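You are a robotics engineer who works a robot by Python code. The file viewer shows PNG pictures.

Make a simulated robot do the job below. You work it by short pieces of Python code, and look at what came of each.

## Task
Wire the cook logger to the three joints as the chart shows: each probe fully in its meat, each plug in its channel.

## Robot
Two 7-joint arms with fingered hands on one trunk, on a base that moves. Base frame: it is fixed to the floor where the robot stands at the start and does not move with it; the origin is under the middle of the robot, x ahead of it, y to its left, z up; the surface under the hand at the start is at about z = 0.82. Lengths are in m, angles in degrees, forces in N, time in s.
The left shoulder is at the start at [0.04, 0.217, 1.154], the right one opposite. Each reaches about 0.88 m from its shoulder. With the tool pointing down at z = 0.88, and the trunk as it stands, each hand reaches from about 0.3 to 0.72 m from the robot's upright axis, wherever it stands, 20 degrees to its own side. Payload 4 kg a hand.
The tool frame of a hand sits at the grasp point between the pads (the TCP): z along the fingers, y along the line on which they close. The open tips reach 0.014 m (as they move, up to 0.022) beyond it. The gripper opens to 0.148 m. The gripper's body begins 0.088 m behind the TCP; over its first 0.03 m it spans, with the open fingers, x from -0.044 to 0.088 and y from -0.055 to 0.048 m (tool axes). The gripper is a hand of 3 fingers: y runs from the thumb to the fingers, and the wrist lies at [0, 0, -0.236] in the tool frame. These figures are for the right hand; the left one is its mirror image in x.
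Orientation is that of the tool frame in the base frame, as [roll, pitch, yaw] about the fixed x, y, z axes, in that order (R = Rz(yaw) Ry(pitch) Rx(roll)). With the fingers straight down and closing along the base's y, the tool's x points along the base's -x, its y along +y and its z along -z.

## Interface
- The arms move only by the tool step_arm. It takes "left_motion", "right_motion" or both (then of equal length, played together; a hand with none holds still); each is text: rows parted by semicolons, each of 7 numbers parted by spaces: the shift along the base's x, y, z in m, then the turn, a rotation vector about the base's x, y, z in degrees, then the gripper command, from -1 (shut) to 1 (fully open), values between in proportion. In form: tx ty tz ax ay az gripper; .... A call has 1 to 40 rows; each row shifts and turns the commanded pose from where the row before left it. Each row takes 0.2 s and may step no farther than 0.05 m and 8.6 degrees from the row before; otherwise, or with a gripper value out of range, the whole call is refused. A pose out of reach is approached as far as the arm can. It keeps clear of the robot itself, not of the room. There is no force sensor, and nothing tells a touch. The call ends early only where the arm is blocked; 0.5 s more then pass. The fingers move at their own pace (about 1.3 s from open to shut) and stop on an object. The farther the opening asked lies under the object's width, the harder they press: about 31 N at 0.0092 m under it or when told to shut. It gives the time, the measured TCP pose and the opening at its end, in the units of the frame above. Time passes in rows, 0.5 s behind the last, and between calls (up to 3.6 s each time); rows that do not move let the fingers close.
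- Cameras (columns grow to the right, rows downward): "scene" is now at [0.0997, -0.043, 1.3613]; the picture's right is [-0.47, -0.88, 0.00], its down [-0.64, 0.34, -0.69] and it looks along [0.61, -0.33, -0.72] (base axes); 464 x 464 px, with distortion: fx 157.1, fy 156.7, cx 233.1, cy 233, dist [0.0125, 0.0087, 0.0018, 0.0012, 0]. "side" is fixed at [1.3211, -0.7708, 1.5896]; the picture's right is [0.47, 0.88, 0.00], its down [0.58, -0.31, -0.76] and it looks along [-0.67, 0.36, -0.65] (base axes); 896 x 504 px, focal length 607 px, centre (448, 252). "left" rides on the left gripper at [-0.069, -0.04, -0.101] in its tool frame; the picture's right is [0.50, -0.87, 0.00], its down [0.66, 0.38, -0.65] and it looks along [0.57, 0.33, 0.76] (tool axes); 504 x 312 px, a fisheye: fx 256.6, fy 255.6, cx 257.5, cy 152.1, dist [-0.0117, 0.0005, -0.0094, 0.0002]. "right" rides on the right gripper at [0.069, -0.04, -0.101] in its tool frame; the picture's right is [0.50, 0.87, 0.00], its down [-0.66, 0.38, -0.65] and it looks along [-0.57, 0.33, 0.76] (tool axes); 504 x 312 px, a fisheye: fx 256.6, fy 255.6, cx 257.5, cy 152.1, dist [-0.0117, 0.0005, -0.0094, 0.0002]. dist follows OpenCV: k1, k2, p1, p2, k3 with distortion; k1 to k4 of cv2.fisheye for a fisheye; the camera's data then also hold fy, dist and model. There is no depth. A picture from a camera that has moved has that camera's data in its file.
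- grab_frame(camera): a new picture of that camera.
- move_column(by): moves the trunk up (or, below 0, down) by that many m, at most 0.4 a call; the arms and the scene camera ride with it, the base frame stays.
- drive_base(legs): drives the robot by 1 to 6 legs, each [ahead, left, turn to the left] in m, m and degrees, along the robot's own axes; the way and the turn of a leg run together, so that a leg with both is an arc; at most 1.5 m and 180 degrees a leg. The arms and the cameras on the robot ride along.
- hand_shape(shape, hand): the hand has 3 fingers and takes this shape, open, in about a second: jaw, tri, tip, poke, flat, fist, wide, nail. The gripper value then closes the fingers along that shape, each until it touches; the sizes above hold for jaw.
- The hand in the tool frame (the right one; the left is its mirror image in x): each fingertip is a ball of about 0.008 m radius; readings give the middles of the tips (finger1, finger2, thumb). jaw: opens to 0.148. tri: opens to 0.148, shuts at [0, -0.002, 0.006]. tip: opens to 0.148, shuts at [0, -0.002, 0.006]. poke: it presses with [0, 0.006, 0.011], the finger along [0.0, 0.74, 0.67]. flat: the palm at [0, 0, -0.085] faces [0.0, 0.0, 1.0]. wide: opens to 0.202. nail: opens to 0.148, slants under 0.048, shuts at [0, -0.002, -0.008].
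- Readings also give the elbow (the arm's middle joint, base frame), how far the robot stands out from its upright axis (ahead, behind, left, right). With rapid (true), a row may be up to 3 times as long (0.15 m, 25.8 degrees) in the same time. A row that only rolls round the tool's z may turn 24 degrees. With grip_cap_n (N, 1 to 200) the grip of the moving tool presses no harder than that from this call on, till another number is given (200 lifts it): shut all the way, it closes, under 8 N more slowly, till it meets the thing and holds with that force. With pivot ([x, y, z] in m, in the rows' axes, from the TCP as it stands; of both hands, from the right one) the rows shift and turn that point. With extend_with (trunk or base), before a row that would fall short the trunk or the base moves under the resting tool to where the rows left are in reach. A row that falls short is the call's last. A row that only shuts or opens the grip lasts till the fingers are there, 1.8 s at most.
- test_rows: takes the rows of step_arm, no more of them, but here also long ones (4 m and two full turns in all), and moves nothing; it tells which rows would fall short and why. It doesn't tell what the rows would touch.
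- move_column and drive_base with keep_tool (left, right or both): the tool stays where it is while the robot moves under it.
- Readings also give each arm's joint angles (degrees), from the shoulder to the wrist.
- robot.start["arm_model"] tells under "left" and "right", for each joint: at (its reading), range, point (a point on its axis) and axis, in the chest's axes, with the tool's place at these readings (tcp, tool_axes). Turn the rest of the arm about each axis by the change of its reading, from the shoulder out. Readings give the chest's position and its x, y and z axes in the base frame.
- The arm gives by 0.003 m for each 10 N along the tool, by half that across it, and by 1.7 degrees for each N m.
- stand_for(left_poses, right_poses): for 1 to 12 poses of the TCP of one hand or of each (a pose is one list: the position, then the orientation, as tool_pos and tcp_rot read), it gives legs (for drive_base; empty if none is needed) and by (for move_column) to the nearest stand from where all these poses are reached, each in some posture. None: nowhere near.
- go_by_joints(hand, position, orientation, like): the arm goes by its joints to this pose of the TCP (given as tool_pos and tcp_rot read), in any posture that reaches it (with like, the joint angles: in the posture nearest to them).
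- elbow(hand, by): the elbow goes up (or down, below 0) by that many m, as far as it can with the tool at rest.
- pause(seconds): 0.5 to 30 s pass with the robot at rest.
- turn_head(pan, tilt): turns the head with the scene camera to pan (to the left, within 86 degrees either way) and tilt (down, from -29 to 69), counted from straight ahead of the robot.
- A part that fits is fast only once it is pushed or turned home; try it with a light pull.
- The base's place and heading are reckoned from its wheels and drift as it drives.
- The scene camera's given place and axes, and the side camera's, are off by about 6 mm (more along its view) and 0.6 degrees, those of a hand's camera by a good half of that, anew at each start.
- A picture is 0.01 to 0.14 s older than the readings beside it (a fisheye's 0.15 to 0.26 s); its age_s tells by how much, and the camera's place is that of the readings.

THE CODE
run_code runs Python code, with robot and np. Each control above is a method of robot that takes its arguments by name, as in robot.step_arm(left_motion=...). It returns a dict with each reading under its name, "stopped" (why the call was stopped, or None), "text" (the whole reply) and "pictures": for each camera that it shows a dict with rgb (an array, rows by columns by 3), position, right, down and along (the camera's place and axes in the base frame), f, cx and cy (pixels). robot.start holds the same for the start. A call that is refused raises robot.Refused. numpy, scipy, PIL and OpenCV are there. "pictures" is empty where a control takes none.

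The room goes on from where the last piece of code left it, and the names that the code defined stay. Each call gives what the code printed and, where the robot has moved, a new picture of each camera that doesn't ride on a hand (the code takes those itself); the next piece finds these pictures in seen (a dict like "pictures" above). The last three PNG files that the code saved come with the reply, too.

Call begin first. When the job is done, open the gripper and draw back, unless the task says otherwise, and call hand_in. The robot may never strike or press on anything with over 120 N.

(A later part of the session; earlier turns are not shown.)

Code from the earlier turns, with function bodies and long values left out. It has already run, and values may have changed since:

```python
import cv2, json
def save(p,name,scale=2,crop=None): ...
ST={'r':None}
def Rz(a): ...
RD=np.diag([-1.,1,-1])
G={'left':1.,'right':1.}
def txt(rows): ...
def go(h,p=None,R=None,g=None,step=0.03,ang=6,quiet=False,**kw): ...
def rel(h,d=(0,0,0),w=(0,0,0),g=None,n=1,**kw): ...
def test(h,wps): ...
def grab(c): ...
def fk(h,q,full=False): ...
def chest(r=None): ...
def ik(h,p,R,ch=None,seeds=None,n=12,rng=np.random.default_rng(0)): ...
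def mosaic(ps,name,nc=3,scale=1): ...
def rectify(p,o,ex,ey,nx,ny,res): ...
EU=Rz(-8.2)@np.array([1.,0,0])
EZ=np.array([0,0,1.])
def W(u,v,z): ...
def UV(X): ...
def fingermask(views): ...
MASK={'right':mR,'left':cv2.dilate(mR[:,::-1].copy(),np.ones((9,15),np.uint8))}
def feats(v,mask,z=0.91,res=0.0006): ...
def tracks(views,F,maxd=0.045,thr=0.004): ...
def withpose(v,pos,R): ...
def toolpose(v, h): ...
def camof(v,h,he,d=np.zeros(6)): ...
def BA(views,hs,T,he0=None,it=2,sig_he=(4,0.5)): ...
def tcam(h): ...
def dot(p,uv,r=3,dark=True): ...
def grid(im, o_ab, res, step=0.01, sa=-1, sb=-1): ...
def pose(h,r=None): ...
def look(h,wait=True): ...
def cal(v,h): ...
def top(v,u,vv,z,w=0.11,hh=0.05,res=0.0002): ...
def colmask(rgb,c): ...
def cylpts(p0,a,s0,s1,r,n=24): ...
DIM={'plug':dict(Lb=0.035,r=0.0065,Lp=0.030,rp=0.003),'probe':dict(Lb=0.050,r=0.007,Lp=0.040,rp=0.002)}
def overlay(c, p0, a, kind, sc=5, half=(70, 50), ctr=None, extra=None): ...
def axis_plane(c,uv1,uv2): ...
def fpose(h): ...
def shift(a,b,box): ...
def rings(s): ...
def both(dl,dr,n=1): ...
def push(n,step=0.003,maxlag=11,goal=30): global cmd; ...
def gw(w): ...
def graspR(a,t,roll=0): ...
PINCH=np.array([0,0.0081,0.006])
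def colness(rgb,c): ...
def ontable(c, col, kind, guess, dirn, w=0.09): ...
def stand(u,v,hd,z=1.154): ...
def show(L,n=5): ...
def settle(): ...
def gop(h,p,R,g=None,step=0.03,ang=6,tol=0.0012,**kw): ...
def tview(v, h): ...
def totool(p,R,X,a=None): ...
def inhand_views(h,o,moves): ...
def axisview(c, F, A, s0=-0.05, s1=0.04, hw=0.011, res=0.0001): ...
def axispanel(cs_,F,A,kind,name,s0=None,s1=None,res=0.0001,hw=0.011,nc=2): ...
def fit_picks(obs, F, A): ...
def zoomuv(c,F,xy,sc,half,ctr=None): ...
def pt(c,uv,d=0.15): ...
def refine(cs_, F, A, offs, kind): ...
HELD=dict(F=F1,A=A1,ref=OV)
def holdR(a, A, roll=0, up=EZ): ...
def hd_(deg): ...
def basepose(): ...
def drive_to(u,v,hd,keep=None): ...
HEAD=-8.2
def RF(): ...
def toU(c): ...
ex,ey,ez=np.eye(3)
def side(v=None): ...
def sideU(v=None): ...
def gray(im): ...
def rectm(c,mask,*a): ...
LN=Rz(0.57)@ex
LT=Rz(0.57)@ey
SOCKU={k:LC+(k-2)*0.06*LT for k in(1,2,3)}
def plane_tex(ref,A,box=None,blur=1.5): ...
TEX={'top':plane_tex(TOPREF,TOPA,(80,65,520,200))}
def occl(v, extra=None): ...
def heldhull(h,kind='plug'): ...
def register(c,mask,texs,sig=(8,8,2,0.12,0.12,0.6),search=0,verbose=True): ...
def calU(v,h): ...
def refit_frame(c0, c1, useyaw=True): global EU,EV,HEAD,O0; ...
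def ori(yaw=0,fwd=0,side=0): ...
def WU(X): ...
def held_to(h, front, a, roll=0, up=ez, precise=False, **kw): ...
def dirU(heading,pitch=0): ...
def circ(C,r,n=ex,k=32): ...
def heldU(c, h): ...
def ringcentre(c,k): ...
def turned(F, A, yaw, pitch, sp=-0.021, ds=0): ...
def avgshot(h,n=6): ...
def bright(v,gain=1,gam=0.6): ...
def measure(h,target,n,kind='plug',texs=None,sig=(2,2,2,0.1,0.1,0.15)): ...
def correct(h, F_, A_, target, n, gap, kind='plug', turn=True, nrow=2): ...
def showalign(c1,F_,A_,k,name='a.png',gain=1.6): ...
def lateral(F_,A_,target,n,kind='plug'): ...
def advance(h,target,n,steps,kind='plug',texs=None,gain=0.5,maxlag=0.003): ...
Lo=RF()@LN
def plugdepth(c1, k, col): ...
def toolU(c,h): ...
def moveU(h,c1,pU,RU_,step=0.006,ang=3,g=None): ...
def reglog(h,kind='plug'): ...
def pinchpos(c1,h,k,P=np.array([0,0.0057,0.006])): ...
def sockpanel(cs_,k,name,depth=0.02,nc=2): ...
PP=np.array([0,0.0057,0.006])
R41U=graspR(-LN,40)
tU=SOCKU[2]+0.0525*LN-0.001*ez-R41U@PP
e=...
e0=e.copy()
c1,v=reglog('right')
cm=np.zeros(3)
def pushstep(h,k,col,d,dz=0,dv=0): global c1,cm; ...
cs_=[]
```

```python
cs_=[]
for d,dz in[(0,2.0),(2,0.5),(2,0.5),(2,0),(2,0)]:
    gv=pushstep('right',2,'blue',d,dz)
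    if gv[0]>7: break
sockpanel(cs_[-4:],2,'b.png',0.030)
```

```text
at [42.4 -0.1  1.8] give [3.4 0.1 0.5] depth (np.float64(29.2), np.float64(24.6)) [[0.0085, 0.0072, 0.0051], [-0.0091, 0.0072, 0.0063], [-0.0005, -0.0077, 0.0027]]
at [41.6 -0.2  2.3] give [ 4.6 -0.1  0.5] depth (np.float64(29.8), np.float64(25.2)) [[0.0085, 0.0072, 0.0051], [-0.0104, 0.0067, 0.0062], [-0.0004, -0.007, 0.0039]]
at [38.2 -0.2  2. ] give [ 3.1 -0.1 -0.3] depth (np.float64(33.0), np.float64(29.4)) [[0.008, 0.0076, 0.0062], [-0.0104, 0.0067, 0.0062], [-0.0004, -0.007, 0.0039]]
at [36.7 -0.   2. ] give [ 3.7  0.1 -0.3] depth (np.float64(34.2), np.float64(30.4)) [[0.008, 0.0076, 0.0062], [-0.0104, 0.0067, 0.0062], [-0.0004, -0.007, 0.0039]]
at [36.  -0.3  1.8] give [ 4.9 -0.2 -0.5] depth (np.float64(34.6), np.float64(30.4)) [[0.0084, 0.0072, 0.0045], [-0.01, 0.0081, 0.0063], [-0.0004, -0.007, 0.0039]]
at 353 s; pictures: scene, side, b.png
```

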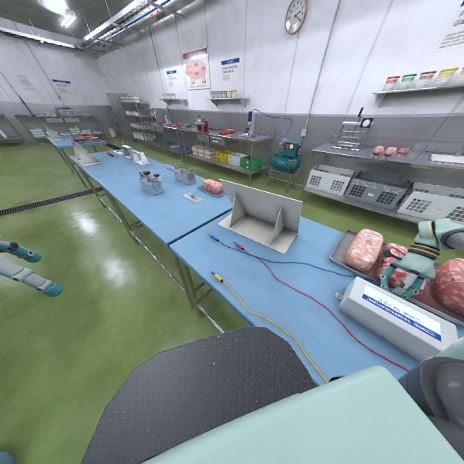

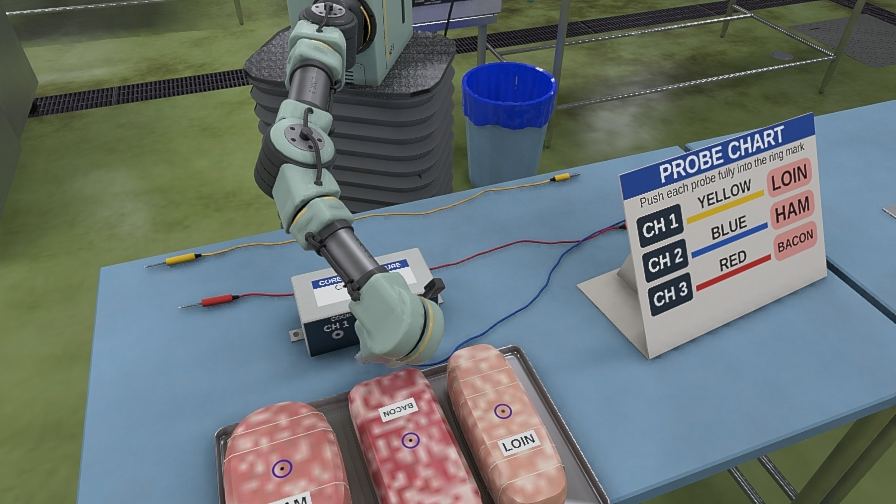

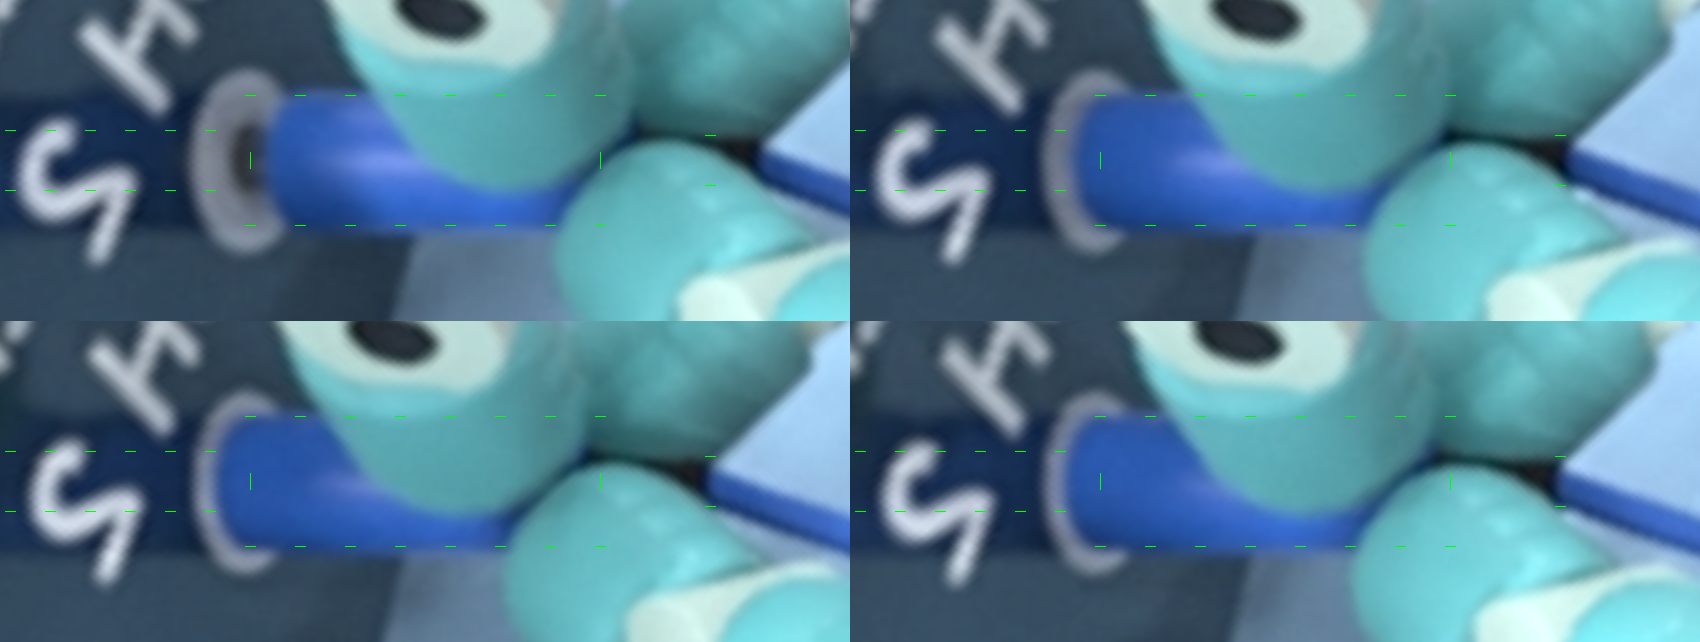

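```python
rel('right',Lo*0.003-0.001*EZ,n=2);rel('right',g=gw(0.022));settle();c1,v=reglog('right');print(plugdepth(c1,2,'blue'));a=c1
rel('right',0.03*EZ+0.003*Lo,n=4);settle();c1,v=reglog('right');print(plugdepth(c1,2,'blue'));b=c1
sockpanel([a,b],2,'b.png',0.030)
p,R=fpose('right')
print(test('right',[(p+0.07*EZ,R),(W(0.33,0.47,1.0),graspR(hd_(215),25))]))
save(c1,'a.png',2)
```

```text
(np.float64(30.0), np.float64(30.2))
None
right hand would fall short: row 2 (row 2: joint 3, 6 at its end (1 is at the shoulder); short by 0.078 m and 37.0 degrees; another posture of the arm reaches the last pose; with extend_with the robot looks for a place from which the rows are in reach)
right fingertips at the last pose, as now bent (base frame): [[0.665, -0.522, 0.991], [0.68, -0.553, 0.991], [0.649, -0.549, 1.003]]
at 357 s; pictures: scene, side, b.png, a.png
```

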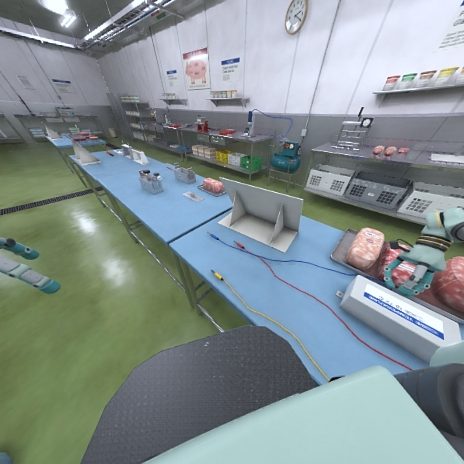

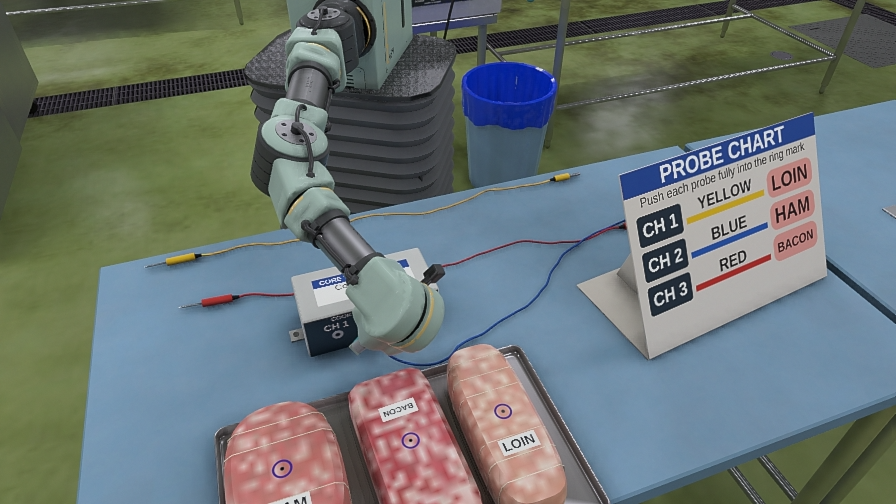

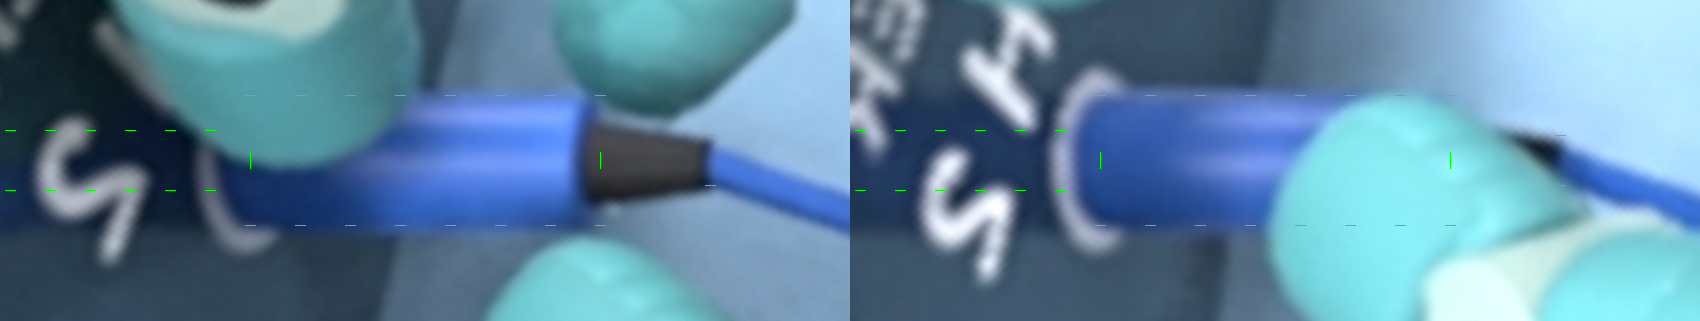

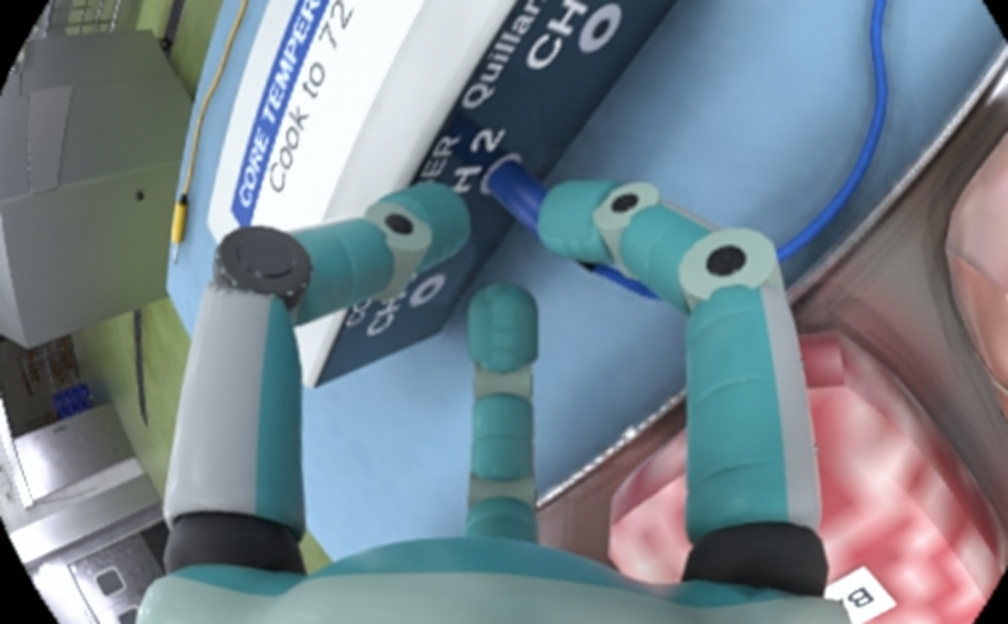

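```python
def safe(h,wps,step=0.03,ang=7,g=None,**kw):
    t_=test(h,wps)
    if not t_.startswith('every'): print(t_.split('\n')[0]);return False
    for p,R in wps:
        r=go(h,p,R,g=g,step=step,ang=ang,quiet=True,**kw)
        if r['stopped']: return False
    print(h,UV(r[h+'_tool_pos']).round(3),r[h+'_joint angles']);return True
p,R=fpose('right')
safe('right',[(p+0.03*EZ+0.005*EU,R),(W(0.42,0.44,0.96),graspR(hd_(190),15)),(W(0.40,0.46,0.98),graspR(hd_(230),0)),(W(0.36,0.52,1.0),graspR(hd_(300),0))])
robot.turn_head(pan=-35,tilt=45)
```

```text
right [0.359 0.518 1.   ] [98.9, 96.2, -81.6, 108.4, -136.5, 136.1, 79.8]
at 365 s; pictures: scene, side
```

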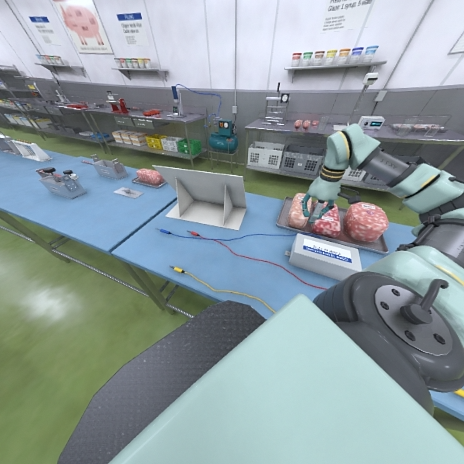

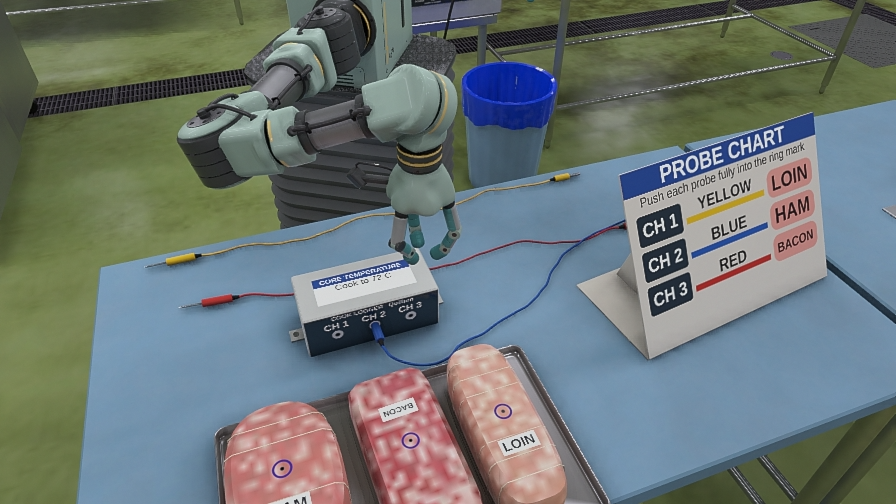

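```python
def basepose():
    x,y,h=ST['r']['robot x, y, heading'];return UV([x,y,0])[:2],h-HEAD
def body(p):
    x,y,h=ST['r']['robot x, y, heading'];return np.array([x,y,0])+Rz(h)@np.array(p)
def bodyR(yaw=0): return Rz(ST['r']['robot x, y, heading'][2]+yaw)@RD
print(basepose())
safe('right',[(body([0.42,-0.36,1.06]),bodyR(40))],g=1)
drive_to(-0.33,0.66,30);drive_to(-0.34,0.78,0)
robot.turn_head(pan=5,tilt=45)
```

```text
(array([-0.2672,  0.5571]), np.float64(58.53172201120057))
right [0.26  0.73  1.058] [102.9, 63.7, -79.6, 108.2, -130.6, 139.7, 43.4]
base (array([-0.3336,  0.6617]), np.float64(30.831722011200572)) R [0.217 0.568 1.058] [102.9, 63.7, -79.6, 108.2, -130.6, 139.7, 43.3] L [-0.175  1.157  1.099]
base (array([-0.3369,  0.7817]), np.float64(-0.2682779887994293)) R [0.087 0.42  1.057] [102.9, 63.7, -79.6, 108.2, -130.6, 139.7, 43.3] L [0.051 1.125 1.1  ]
at 374 s; pictures: scene, side
```

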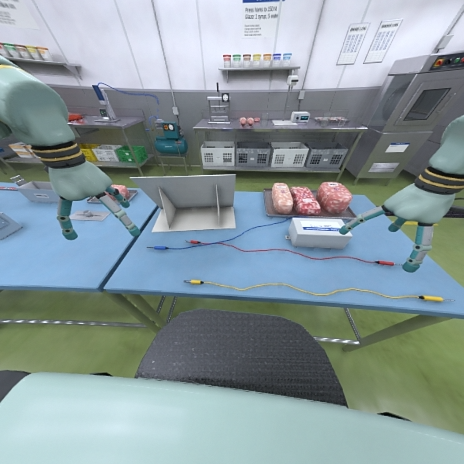

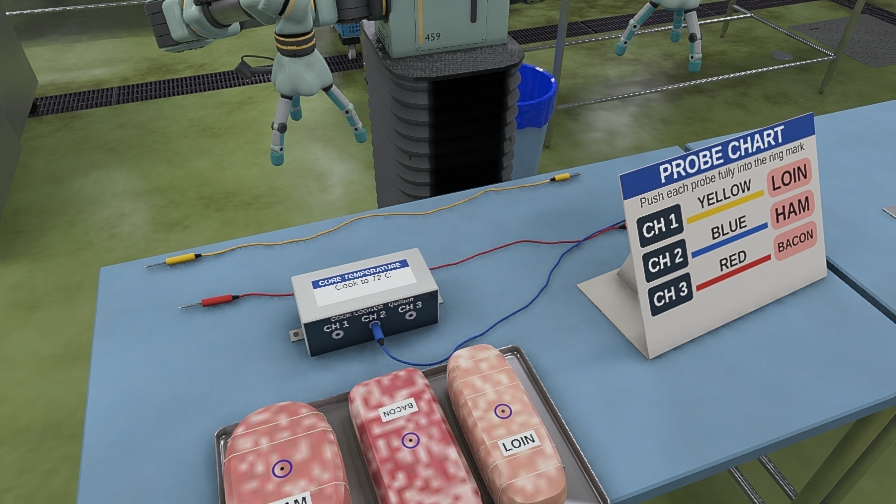

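```python
def reframe(h,search=16):
    v=look(h);c=calU(v,h);m=np.maximum(occl(v),MASK[h]) if G[h]>0.9 else occl(v,heldhull(h) if HELD.get('hand')==h else None)
    c1,x=register(c,m,[TEX['top']],search=search);refit_frame(c,c1);return v
safe('right',[(W(0.25,0.45,1.02),ori(120,15))])
v=reframe('right')
safe('right',[(W(0.12,0.40,1.05),ori(60,0))])
safe('left',[(W(0.14,1.04,0.96),ori(120,0,-12))])
E1=look('left')
safe('left',[(W(0.15,1.0,0.95),ori(200,0,0))])
E2=look('left')
def topU(c,u0,u1,v0,v1,z=0.8265,res=0.0005,step=0.01):
    return grid(rectify(c,np.array([u1,v1,z]),-ey,-ex,int((v1-v0)/res),int((u1-u0)/res),res)[0],(v1,u1),res,step=step)
mosaic([topU(calU(e,'left'),0.0,0.38,0.80,1.22) for e in(E1,E2)],'a.png',2)
```

```text
right [0.248 0.449 1.022] [99.9, 50.5, -87.2, 89.1, -127.6, 107.6, -25.9]
reg [ -2.76 -12.24  -0.23  -0.01  -0.    -0.68] ncc 0.982 [8279]
frame [ 0.2751 -0.9461  0.    ] -8.35487739804127
right [0.12  0.401 1.048] [105.0, 60.7, -85.8, 100.3, -129.0, 133.5, 21.0]
left [0.143 1.041 0.958] [108.6, 56.0, -109.1, 105.5, -99.3, 89.3, 50.2]
left [0.147 0.999 0.95 ] [107.2, 45.2, -107.7, 107.5, -109.8, 97.3, 140.9]
at 387 s; pictures: scene, side, a.png
```

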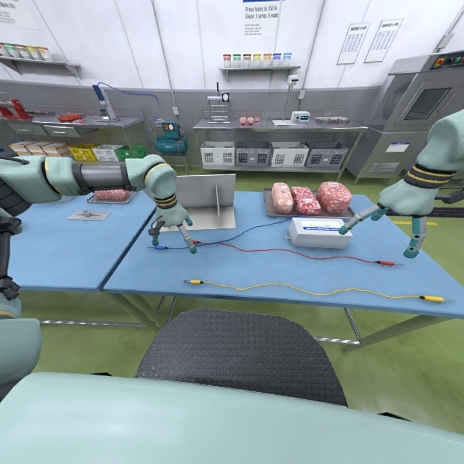

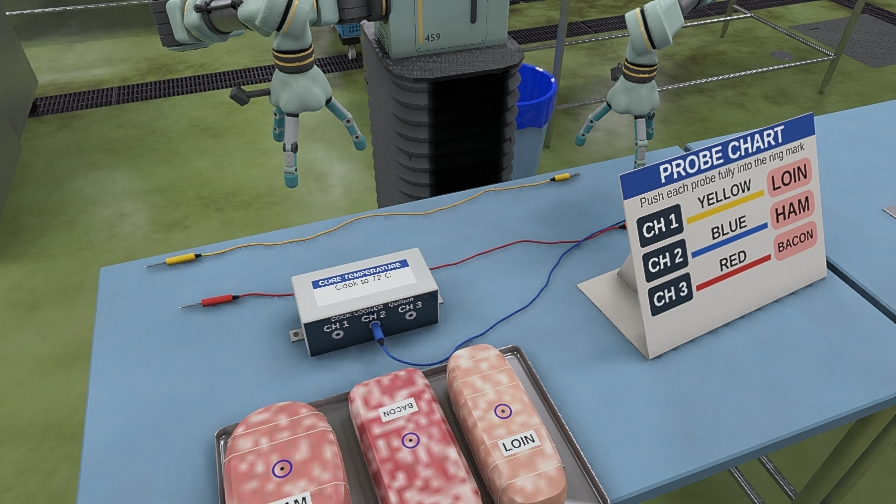

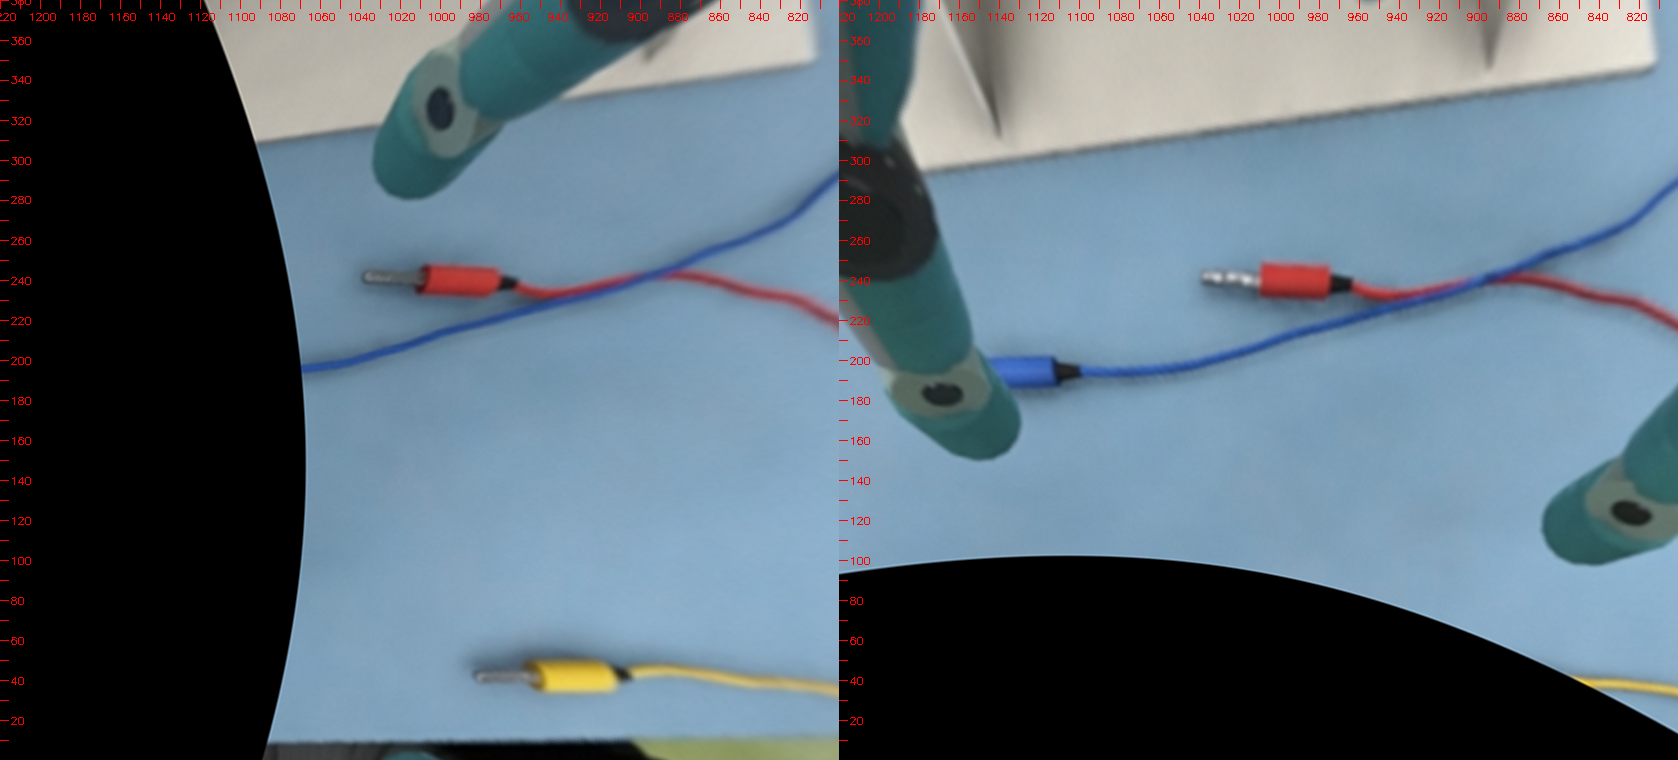

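```python
def ontable(c,col,kind,guess,dirn,w=0.10):
    # c in the table frame; returns the middle of the body's front face and the pin direction
    d=DIM[kind];z=0.82+d['r'];res=0.0003;n=int(w/res);o=np.array([guess[0]+w/2,guess[1]+w/2,z])
    im=rectify(c,o,-ey,-ex,n,n,res)[0];m=colness(im,col);bg=np.median(m);thr=0.5*(bg+np.percentile(m,98.5))
    m=cv2.morphologyEx((m>thr).astype(np.uint8),cv2.MORPH_OPEN,cv2.getStructuringElement(cv2.MORPH_ELLIPSE,(23,23)))
    k,lab,st,ce=cv2.connectedComponentsWithStats(m);i=1+np.argmax(st[1:,4]);ys,xs=np.nonzero(lab==i)
    P=o-res*(xs[:,None]*ey+ys[:,None]*ex);cen=P.mean(0);a=np.linalg.svd(P-cen,full_matrices=False)[2][0]
    if a@dirn<0:a=-a
    s=(P-cen)@a;e=np.cross(a,ez);mid=np.abs(s)<d['Lb']/2-0.005
    bins=np.round(s[mid]/0.001);xs_=np.unique(bins);ys_=[((P-cen)@e)[mid][bins==b].mean() for b in xs_];k_=np.polyfit(xs_*0.001,ys_,1)
    cen=cen+k_[1]*e;a=a+k_[0]*e;a/=np.linalg.norm(a)
    print(col,kind,'centre',(cen*1000).round(1),'heading %.1f'%np.degrees(np.arctan2(a[1],a[0])),'len %.1f wid %.1f'%(np.ptp(s)*1000,np.ptp((P-cen)@e)*1000))
    return cen+a*d['Lb']/2,a
safe('left',[(W(0.18,1.13,0.92),ori(205,0,0))])
E3=calU(look('left'),'left')
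Fb,Ab=ontable(E3,'blue','probe',(0.195,1.135),ey)
for e in(E1,E2): Fr,Ar=ontable(calU(e,'left'),'red','plug',(0.24,0.99),ey)
axispanel([E3],Fb,Ab,'probe','b.png',nc=1);save(E3,'a.png',2)
```

```text
left [0.18  1.13  0.921] [105.5, 54.9, -112.8, 93.6, -110.5, 95.4, 123.2]
blue probe centre [ 193.9 1134.6  827. ] heading 91.5 len 53.1 wid 15.6
red plug centre [239.7 989.9 826.5] heading 86.9 len 42.3 wid 16.1
red plug centre [239.6 992.  826.5] heading 87.3 len 38.0 wid 17.3
at 389 s; pictures: scene, side, b.png, a.png
```

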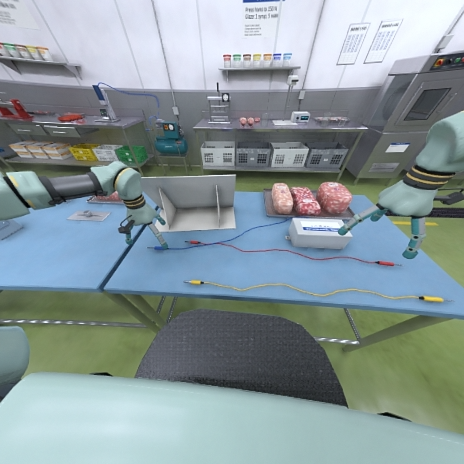

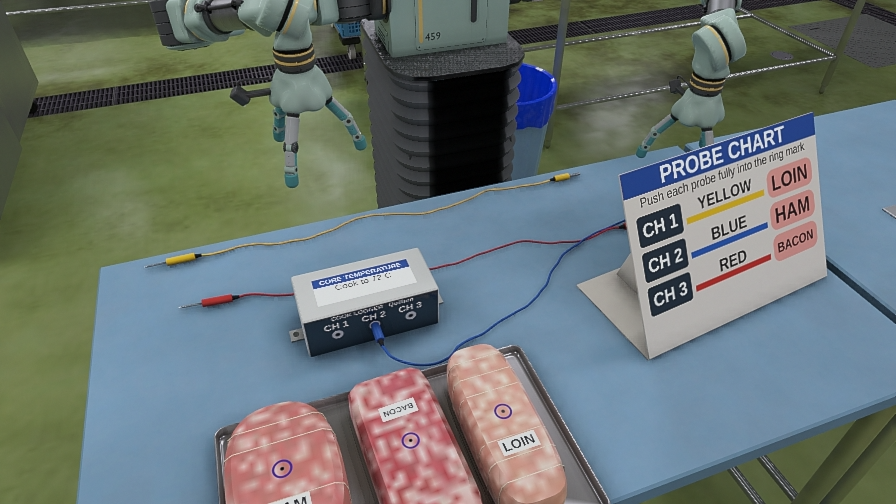

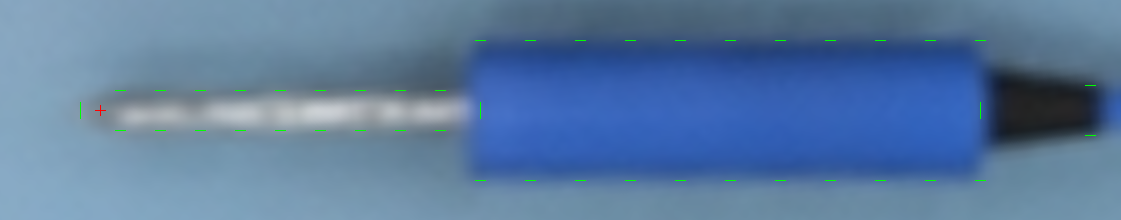

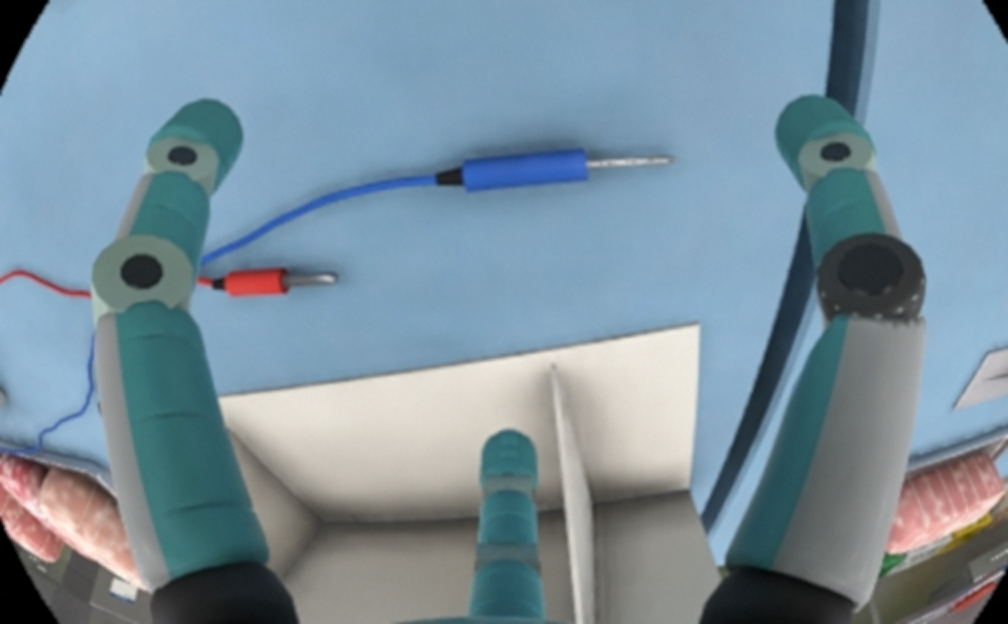

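```python
def pickpose(F,A,s,t=38):
    Rg=graspR(RF()@A,t);P=F-A*s;P=np.array([P[0],P[1],0.828]);return WU(P)-Rg@PINCH,Rg
def approach(h,F,A,kind,s,t=38,via=()):
    tg,Rg=pickpose(F,A,s,t)
    t_=test(h,list(via)+[(tg+0.06*EZ,Rg),(tg,Rg)])
    if not t_.startswith('every'): print(t_);return None
    for p,R in via: go(h,p,R,g=gw(0.026),step=0.04,ang=8,quiet=True)
    go(h,tg+0.06*EZ,Rg,g=gw(0.026),step=0.03,ang=7,quiet=True,grip_cap_n=200)
    gop(h,tg+0.016*EZ,Rg,step=0.015)
    c=calU(grab(h),h);axispanel([c],F,A,kind,'b.png',nc=1,hw=0.024,res=0.0001);return c
def close_on(h,F,A,kind,s,t=38,w=0.010):
    tg,Rg=pickpose(F,A,s,t)
    gop(h,tg+0.0012*EZ,Rg,step=0.006,tol=0.0011);v0=grab(h);p_,R_=toolpose(v0,h);F0,A0=totool(p_,R_,WU(F),RF()@A)
    r=rel(h,(0,0,-0.0008),g=gw(w));r=rel(h);r=settle();print(r[h+'_width'],r[h+'_fingertips']);a=grab(h)
    r=rel(h,(0,0,0.02),n=5);r=settle();print(r[h+'_width'],r[h+'_fingertips']);b=grab(h)
    HELD.update(F=F0,A=A0,hand=h,kind=kind)
    axispanel([tview(x,h) for x in(v0,a,b)],F0,A0,kind,'b.png',nc=1,hw=0.016)
c=approach('left',Fb,Ab,'probe',0.036)
```

```text
left uvz [ 194.2 1125.3  854.2] err [ 0.1 -0.9  0.5] ang 0.12 w 0.0261 j [101.0, 30.5, -130.8, 91.0, -133.5, 106.8, 118.8]
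at 394 s; pictures: scene, side, b.png
```

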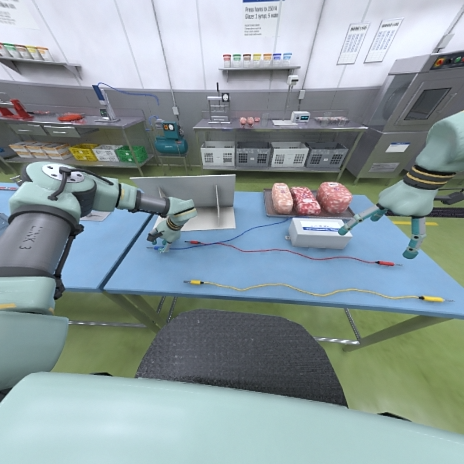

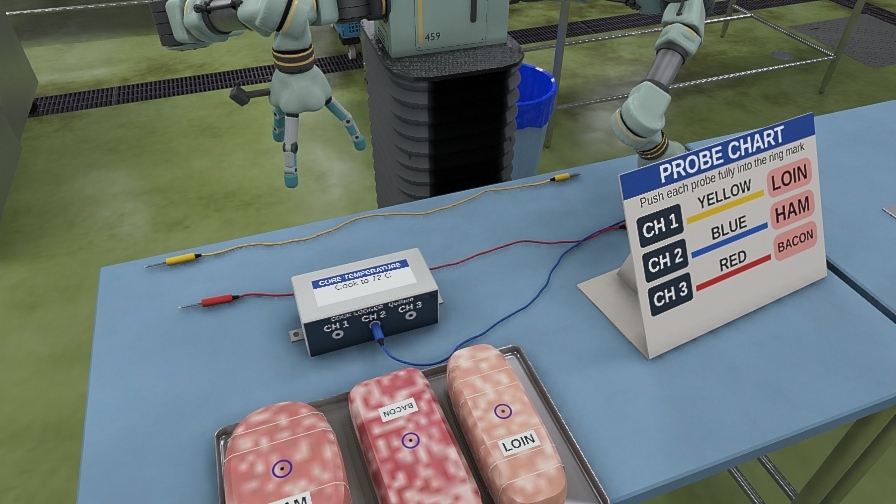

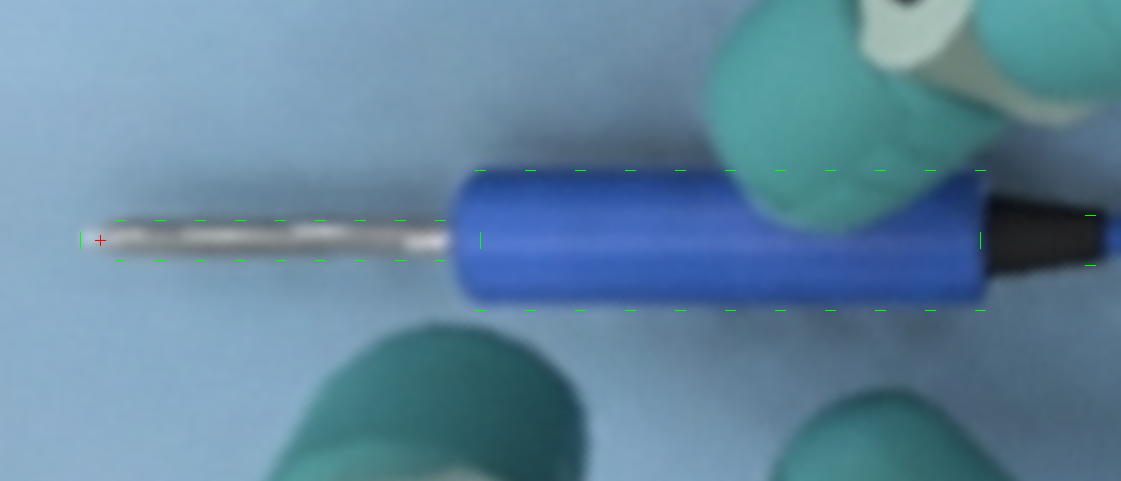

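```python
close_on('left',Fb,Ab,'probe',0.036)
```

```text
left uvz [ 193.4 1127.1  839.5] err [-0.7  0.9  0.6] ang 0.25 w 0.0261 j [99.1, 30.5, -130.7, 90.2, -134.4, 105.8, 119.8]
0.0146 [[-0.0113, 0.0026, 0.004], [0.0112, 0.0017, 0.0032], [-0.0002, -0.0057, 0.0001]]
0.0145 [[-0.0113, 0.0026, 0.004], [0.0112, 0.0016, 0.0041], [0.0006, -0.005, 0.0011]]
at 401 s; pictures: scene, side, b.png
```

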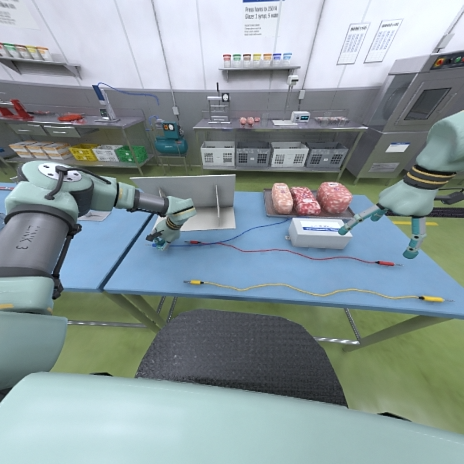

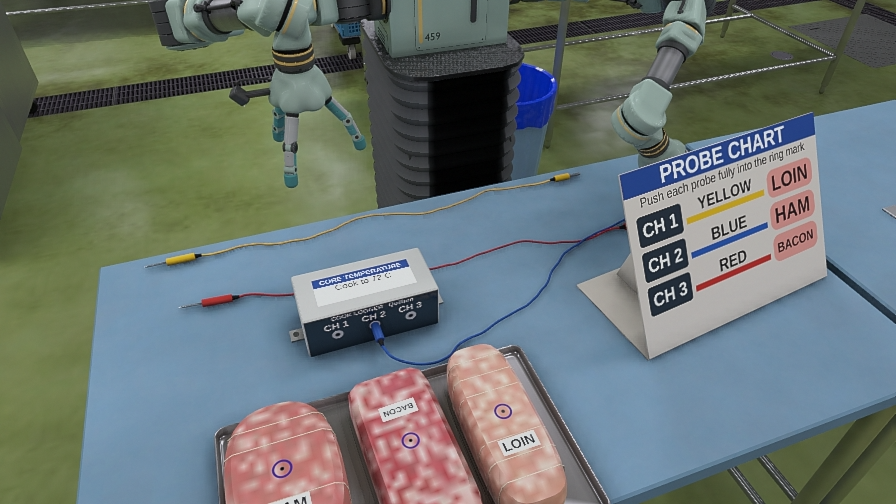

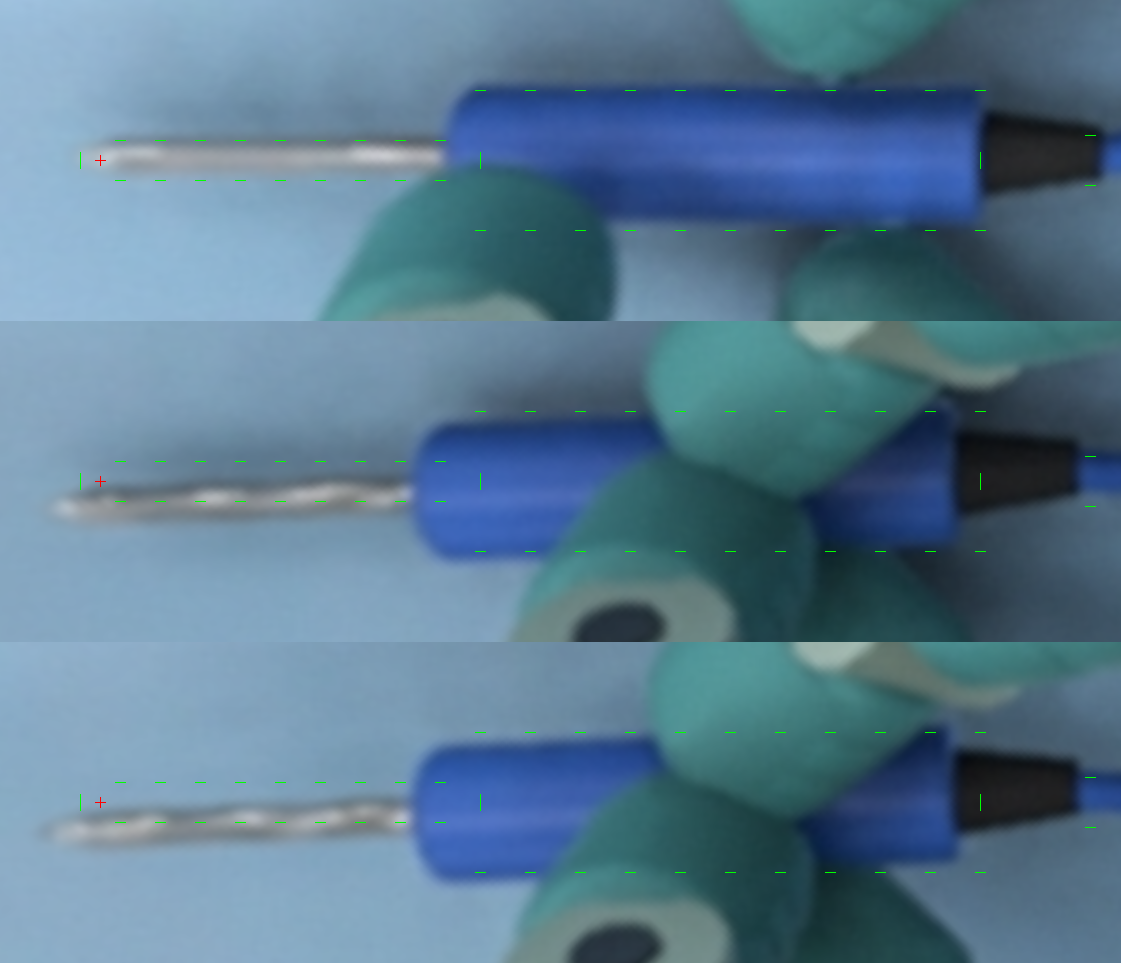

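```python
HELD['F'],HELD['A']=turned(HELD['F'],HELD['A'],0,2.5,sp=-0.03,ds=0.0025)
upv=np.array([-np.sin(np.radians(10)),0,np.cos(np.radians(10))])
held_to('left',[0.20,1.162,0.905],ey,up=upv,step=0.012)
held_to('left',[0.275,1.185,0.895],ey,up=upv,step=0.012)
v=look('left');save(v,'a.png',2);save(robot.grab_frame(camera='scene')['pictures']['scene'],'b.png',5,(100,150,330,290))
```

```text
left at [0.6335 0.1417 0.9169] err [-0.64    0.8422 -0.3987] ang 0.50 w 0.0146 j [109.7, 36.3, -129.5, 102.6, -138.5, 107.9, 124.3]
left at [0.7106 0.1539 0.9093] err [-1.086   1.1841  2.0013] ang 0.30 w 0.0145 j [104.4, 32.4, -127.2, 81.6, -135.5, 101.1, 113.2]
at 405 s; pictures: scene, side, a.png, b.png
```

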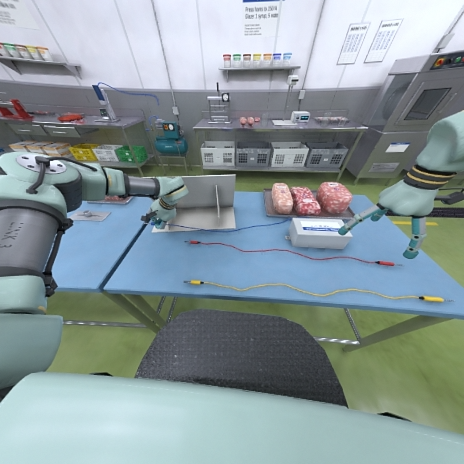

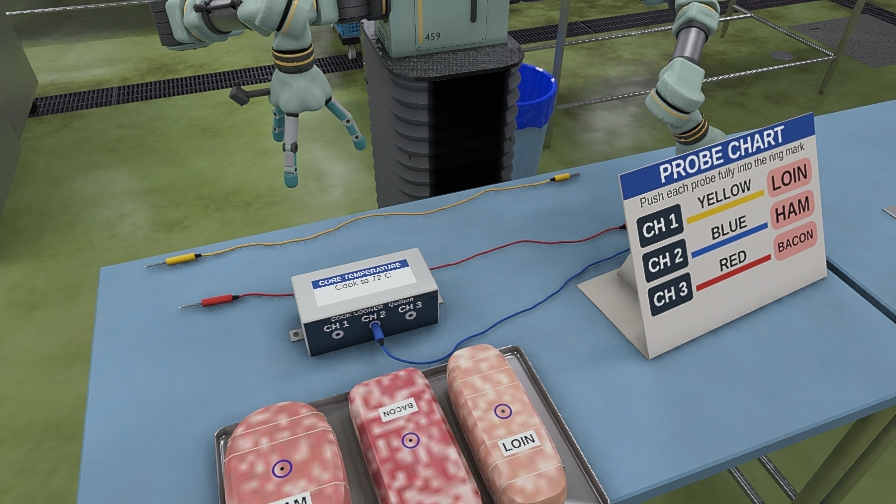

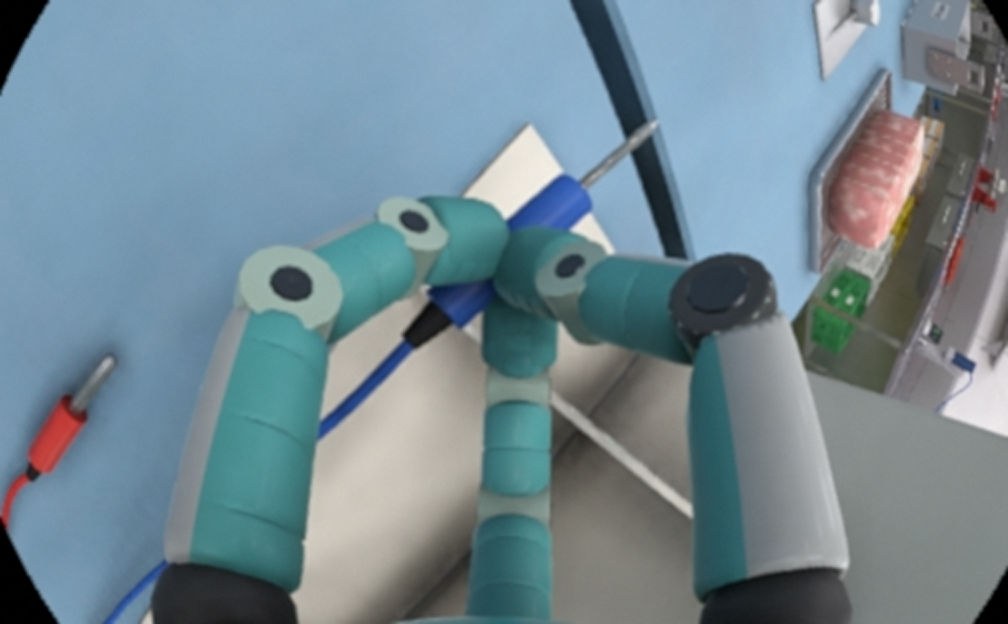

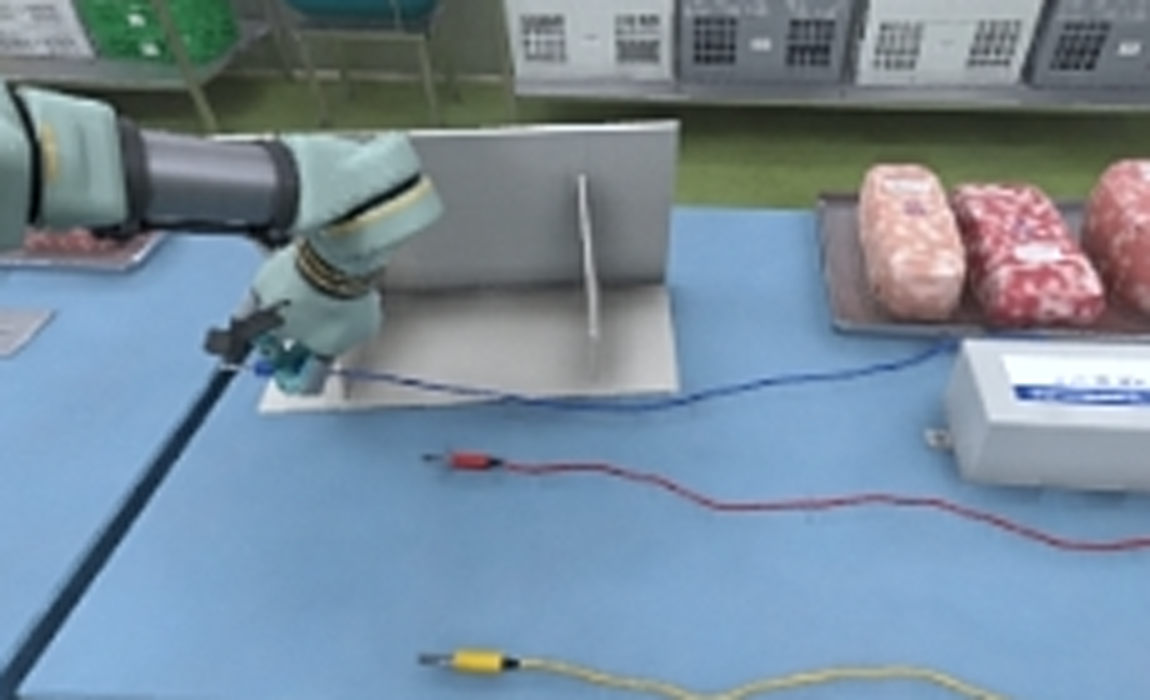

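```python
held_to('left',[0.268,1.19,0.855],ey,up=upv,step=0.01,quiet=True)
held_to('left',[0.24,1.19,0.838],ey,step=0.008,quiet=True)
held_to('left',[0.24,1.19,0.8285],ey,step=0.004,precise=True)
rel('left',g=gw(0.028));settle();rel('left',0.05*EZ-0.01*EU,n=5)
safe('left',[(W(0.20,1.06,0.93),ori(200,0,0))],g=1)
E3=calU(look('left'),'left')
Fb,Ab=ontable(E3,'blue','probe',(0.24,1.165),ey);Fr,Ar=ontable(E3,'red','plug',(0.24,0.99),ey)
save(topU(E3,0.15,0.36,0.85,1.27,res=0.0003),'a.png',1);axispanel([E3],Fr,Ar,'plug','b.png',nc=1)
```

```text
left uvz [ 239.3 1155.2  840.9] err [-0.1 -0.4 -0.2] ang 0.17 w 0.0145 j [97.3, 31.2, -128.3, 78.1, -132.2, 101.1, 108.7]
left [0.2  1.06 0.93] [102.7, 46.7, -107.1, 92.6, -112.1, 98.1, 124.7]
blue probe centre [ 238.6 1163.9  827. ] heading 89.6 len 54.7 wid 17.0
red plug centre [238.9 990.9 826.5] heading 89.0 len 39.9 wid 16.1
at 416 s; pictures: scene, side, a.png, b.png
```

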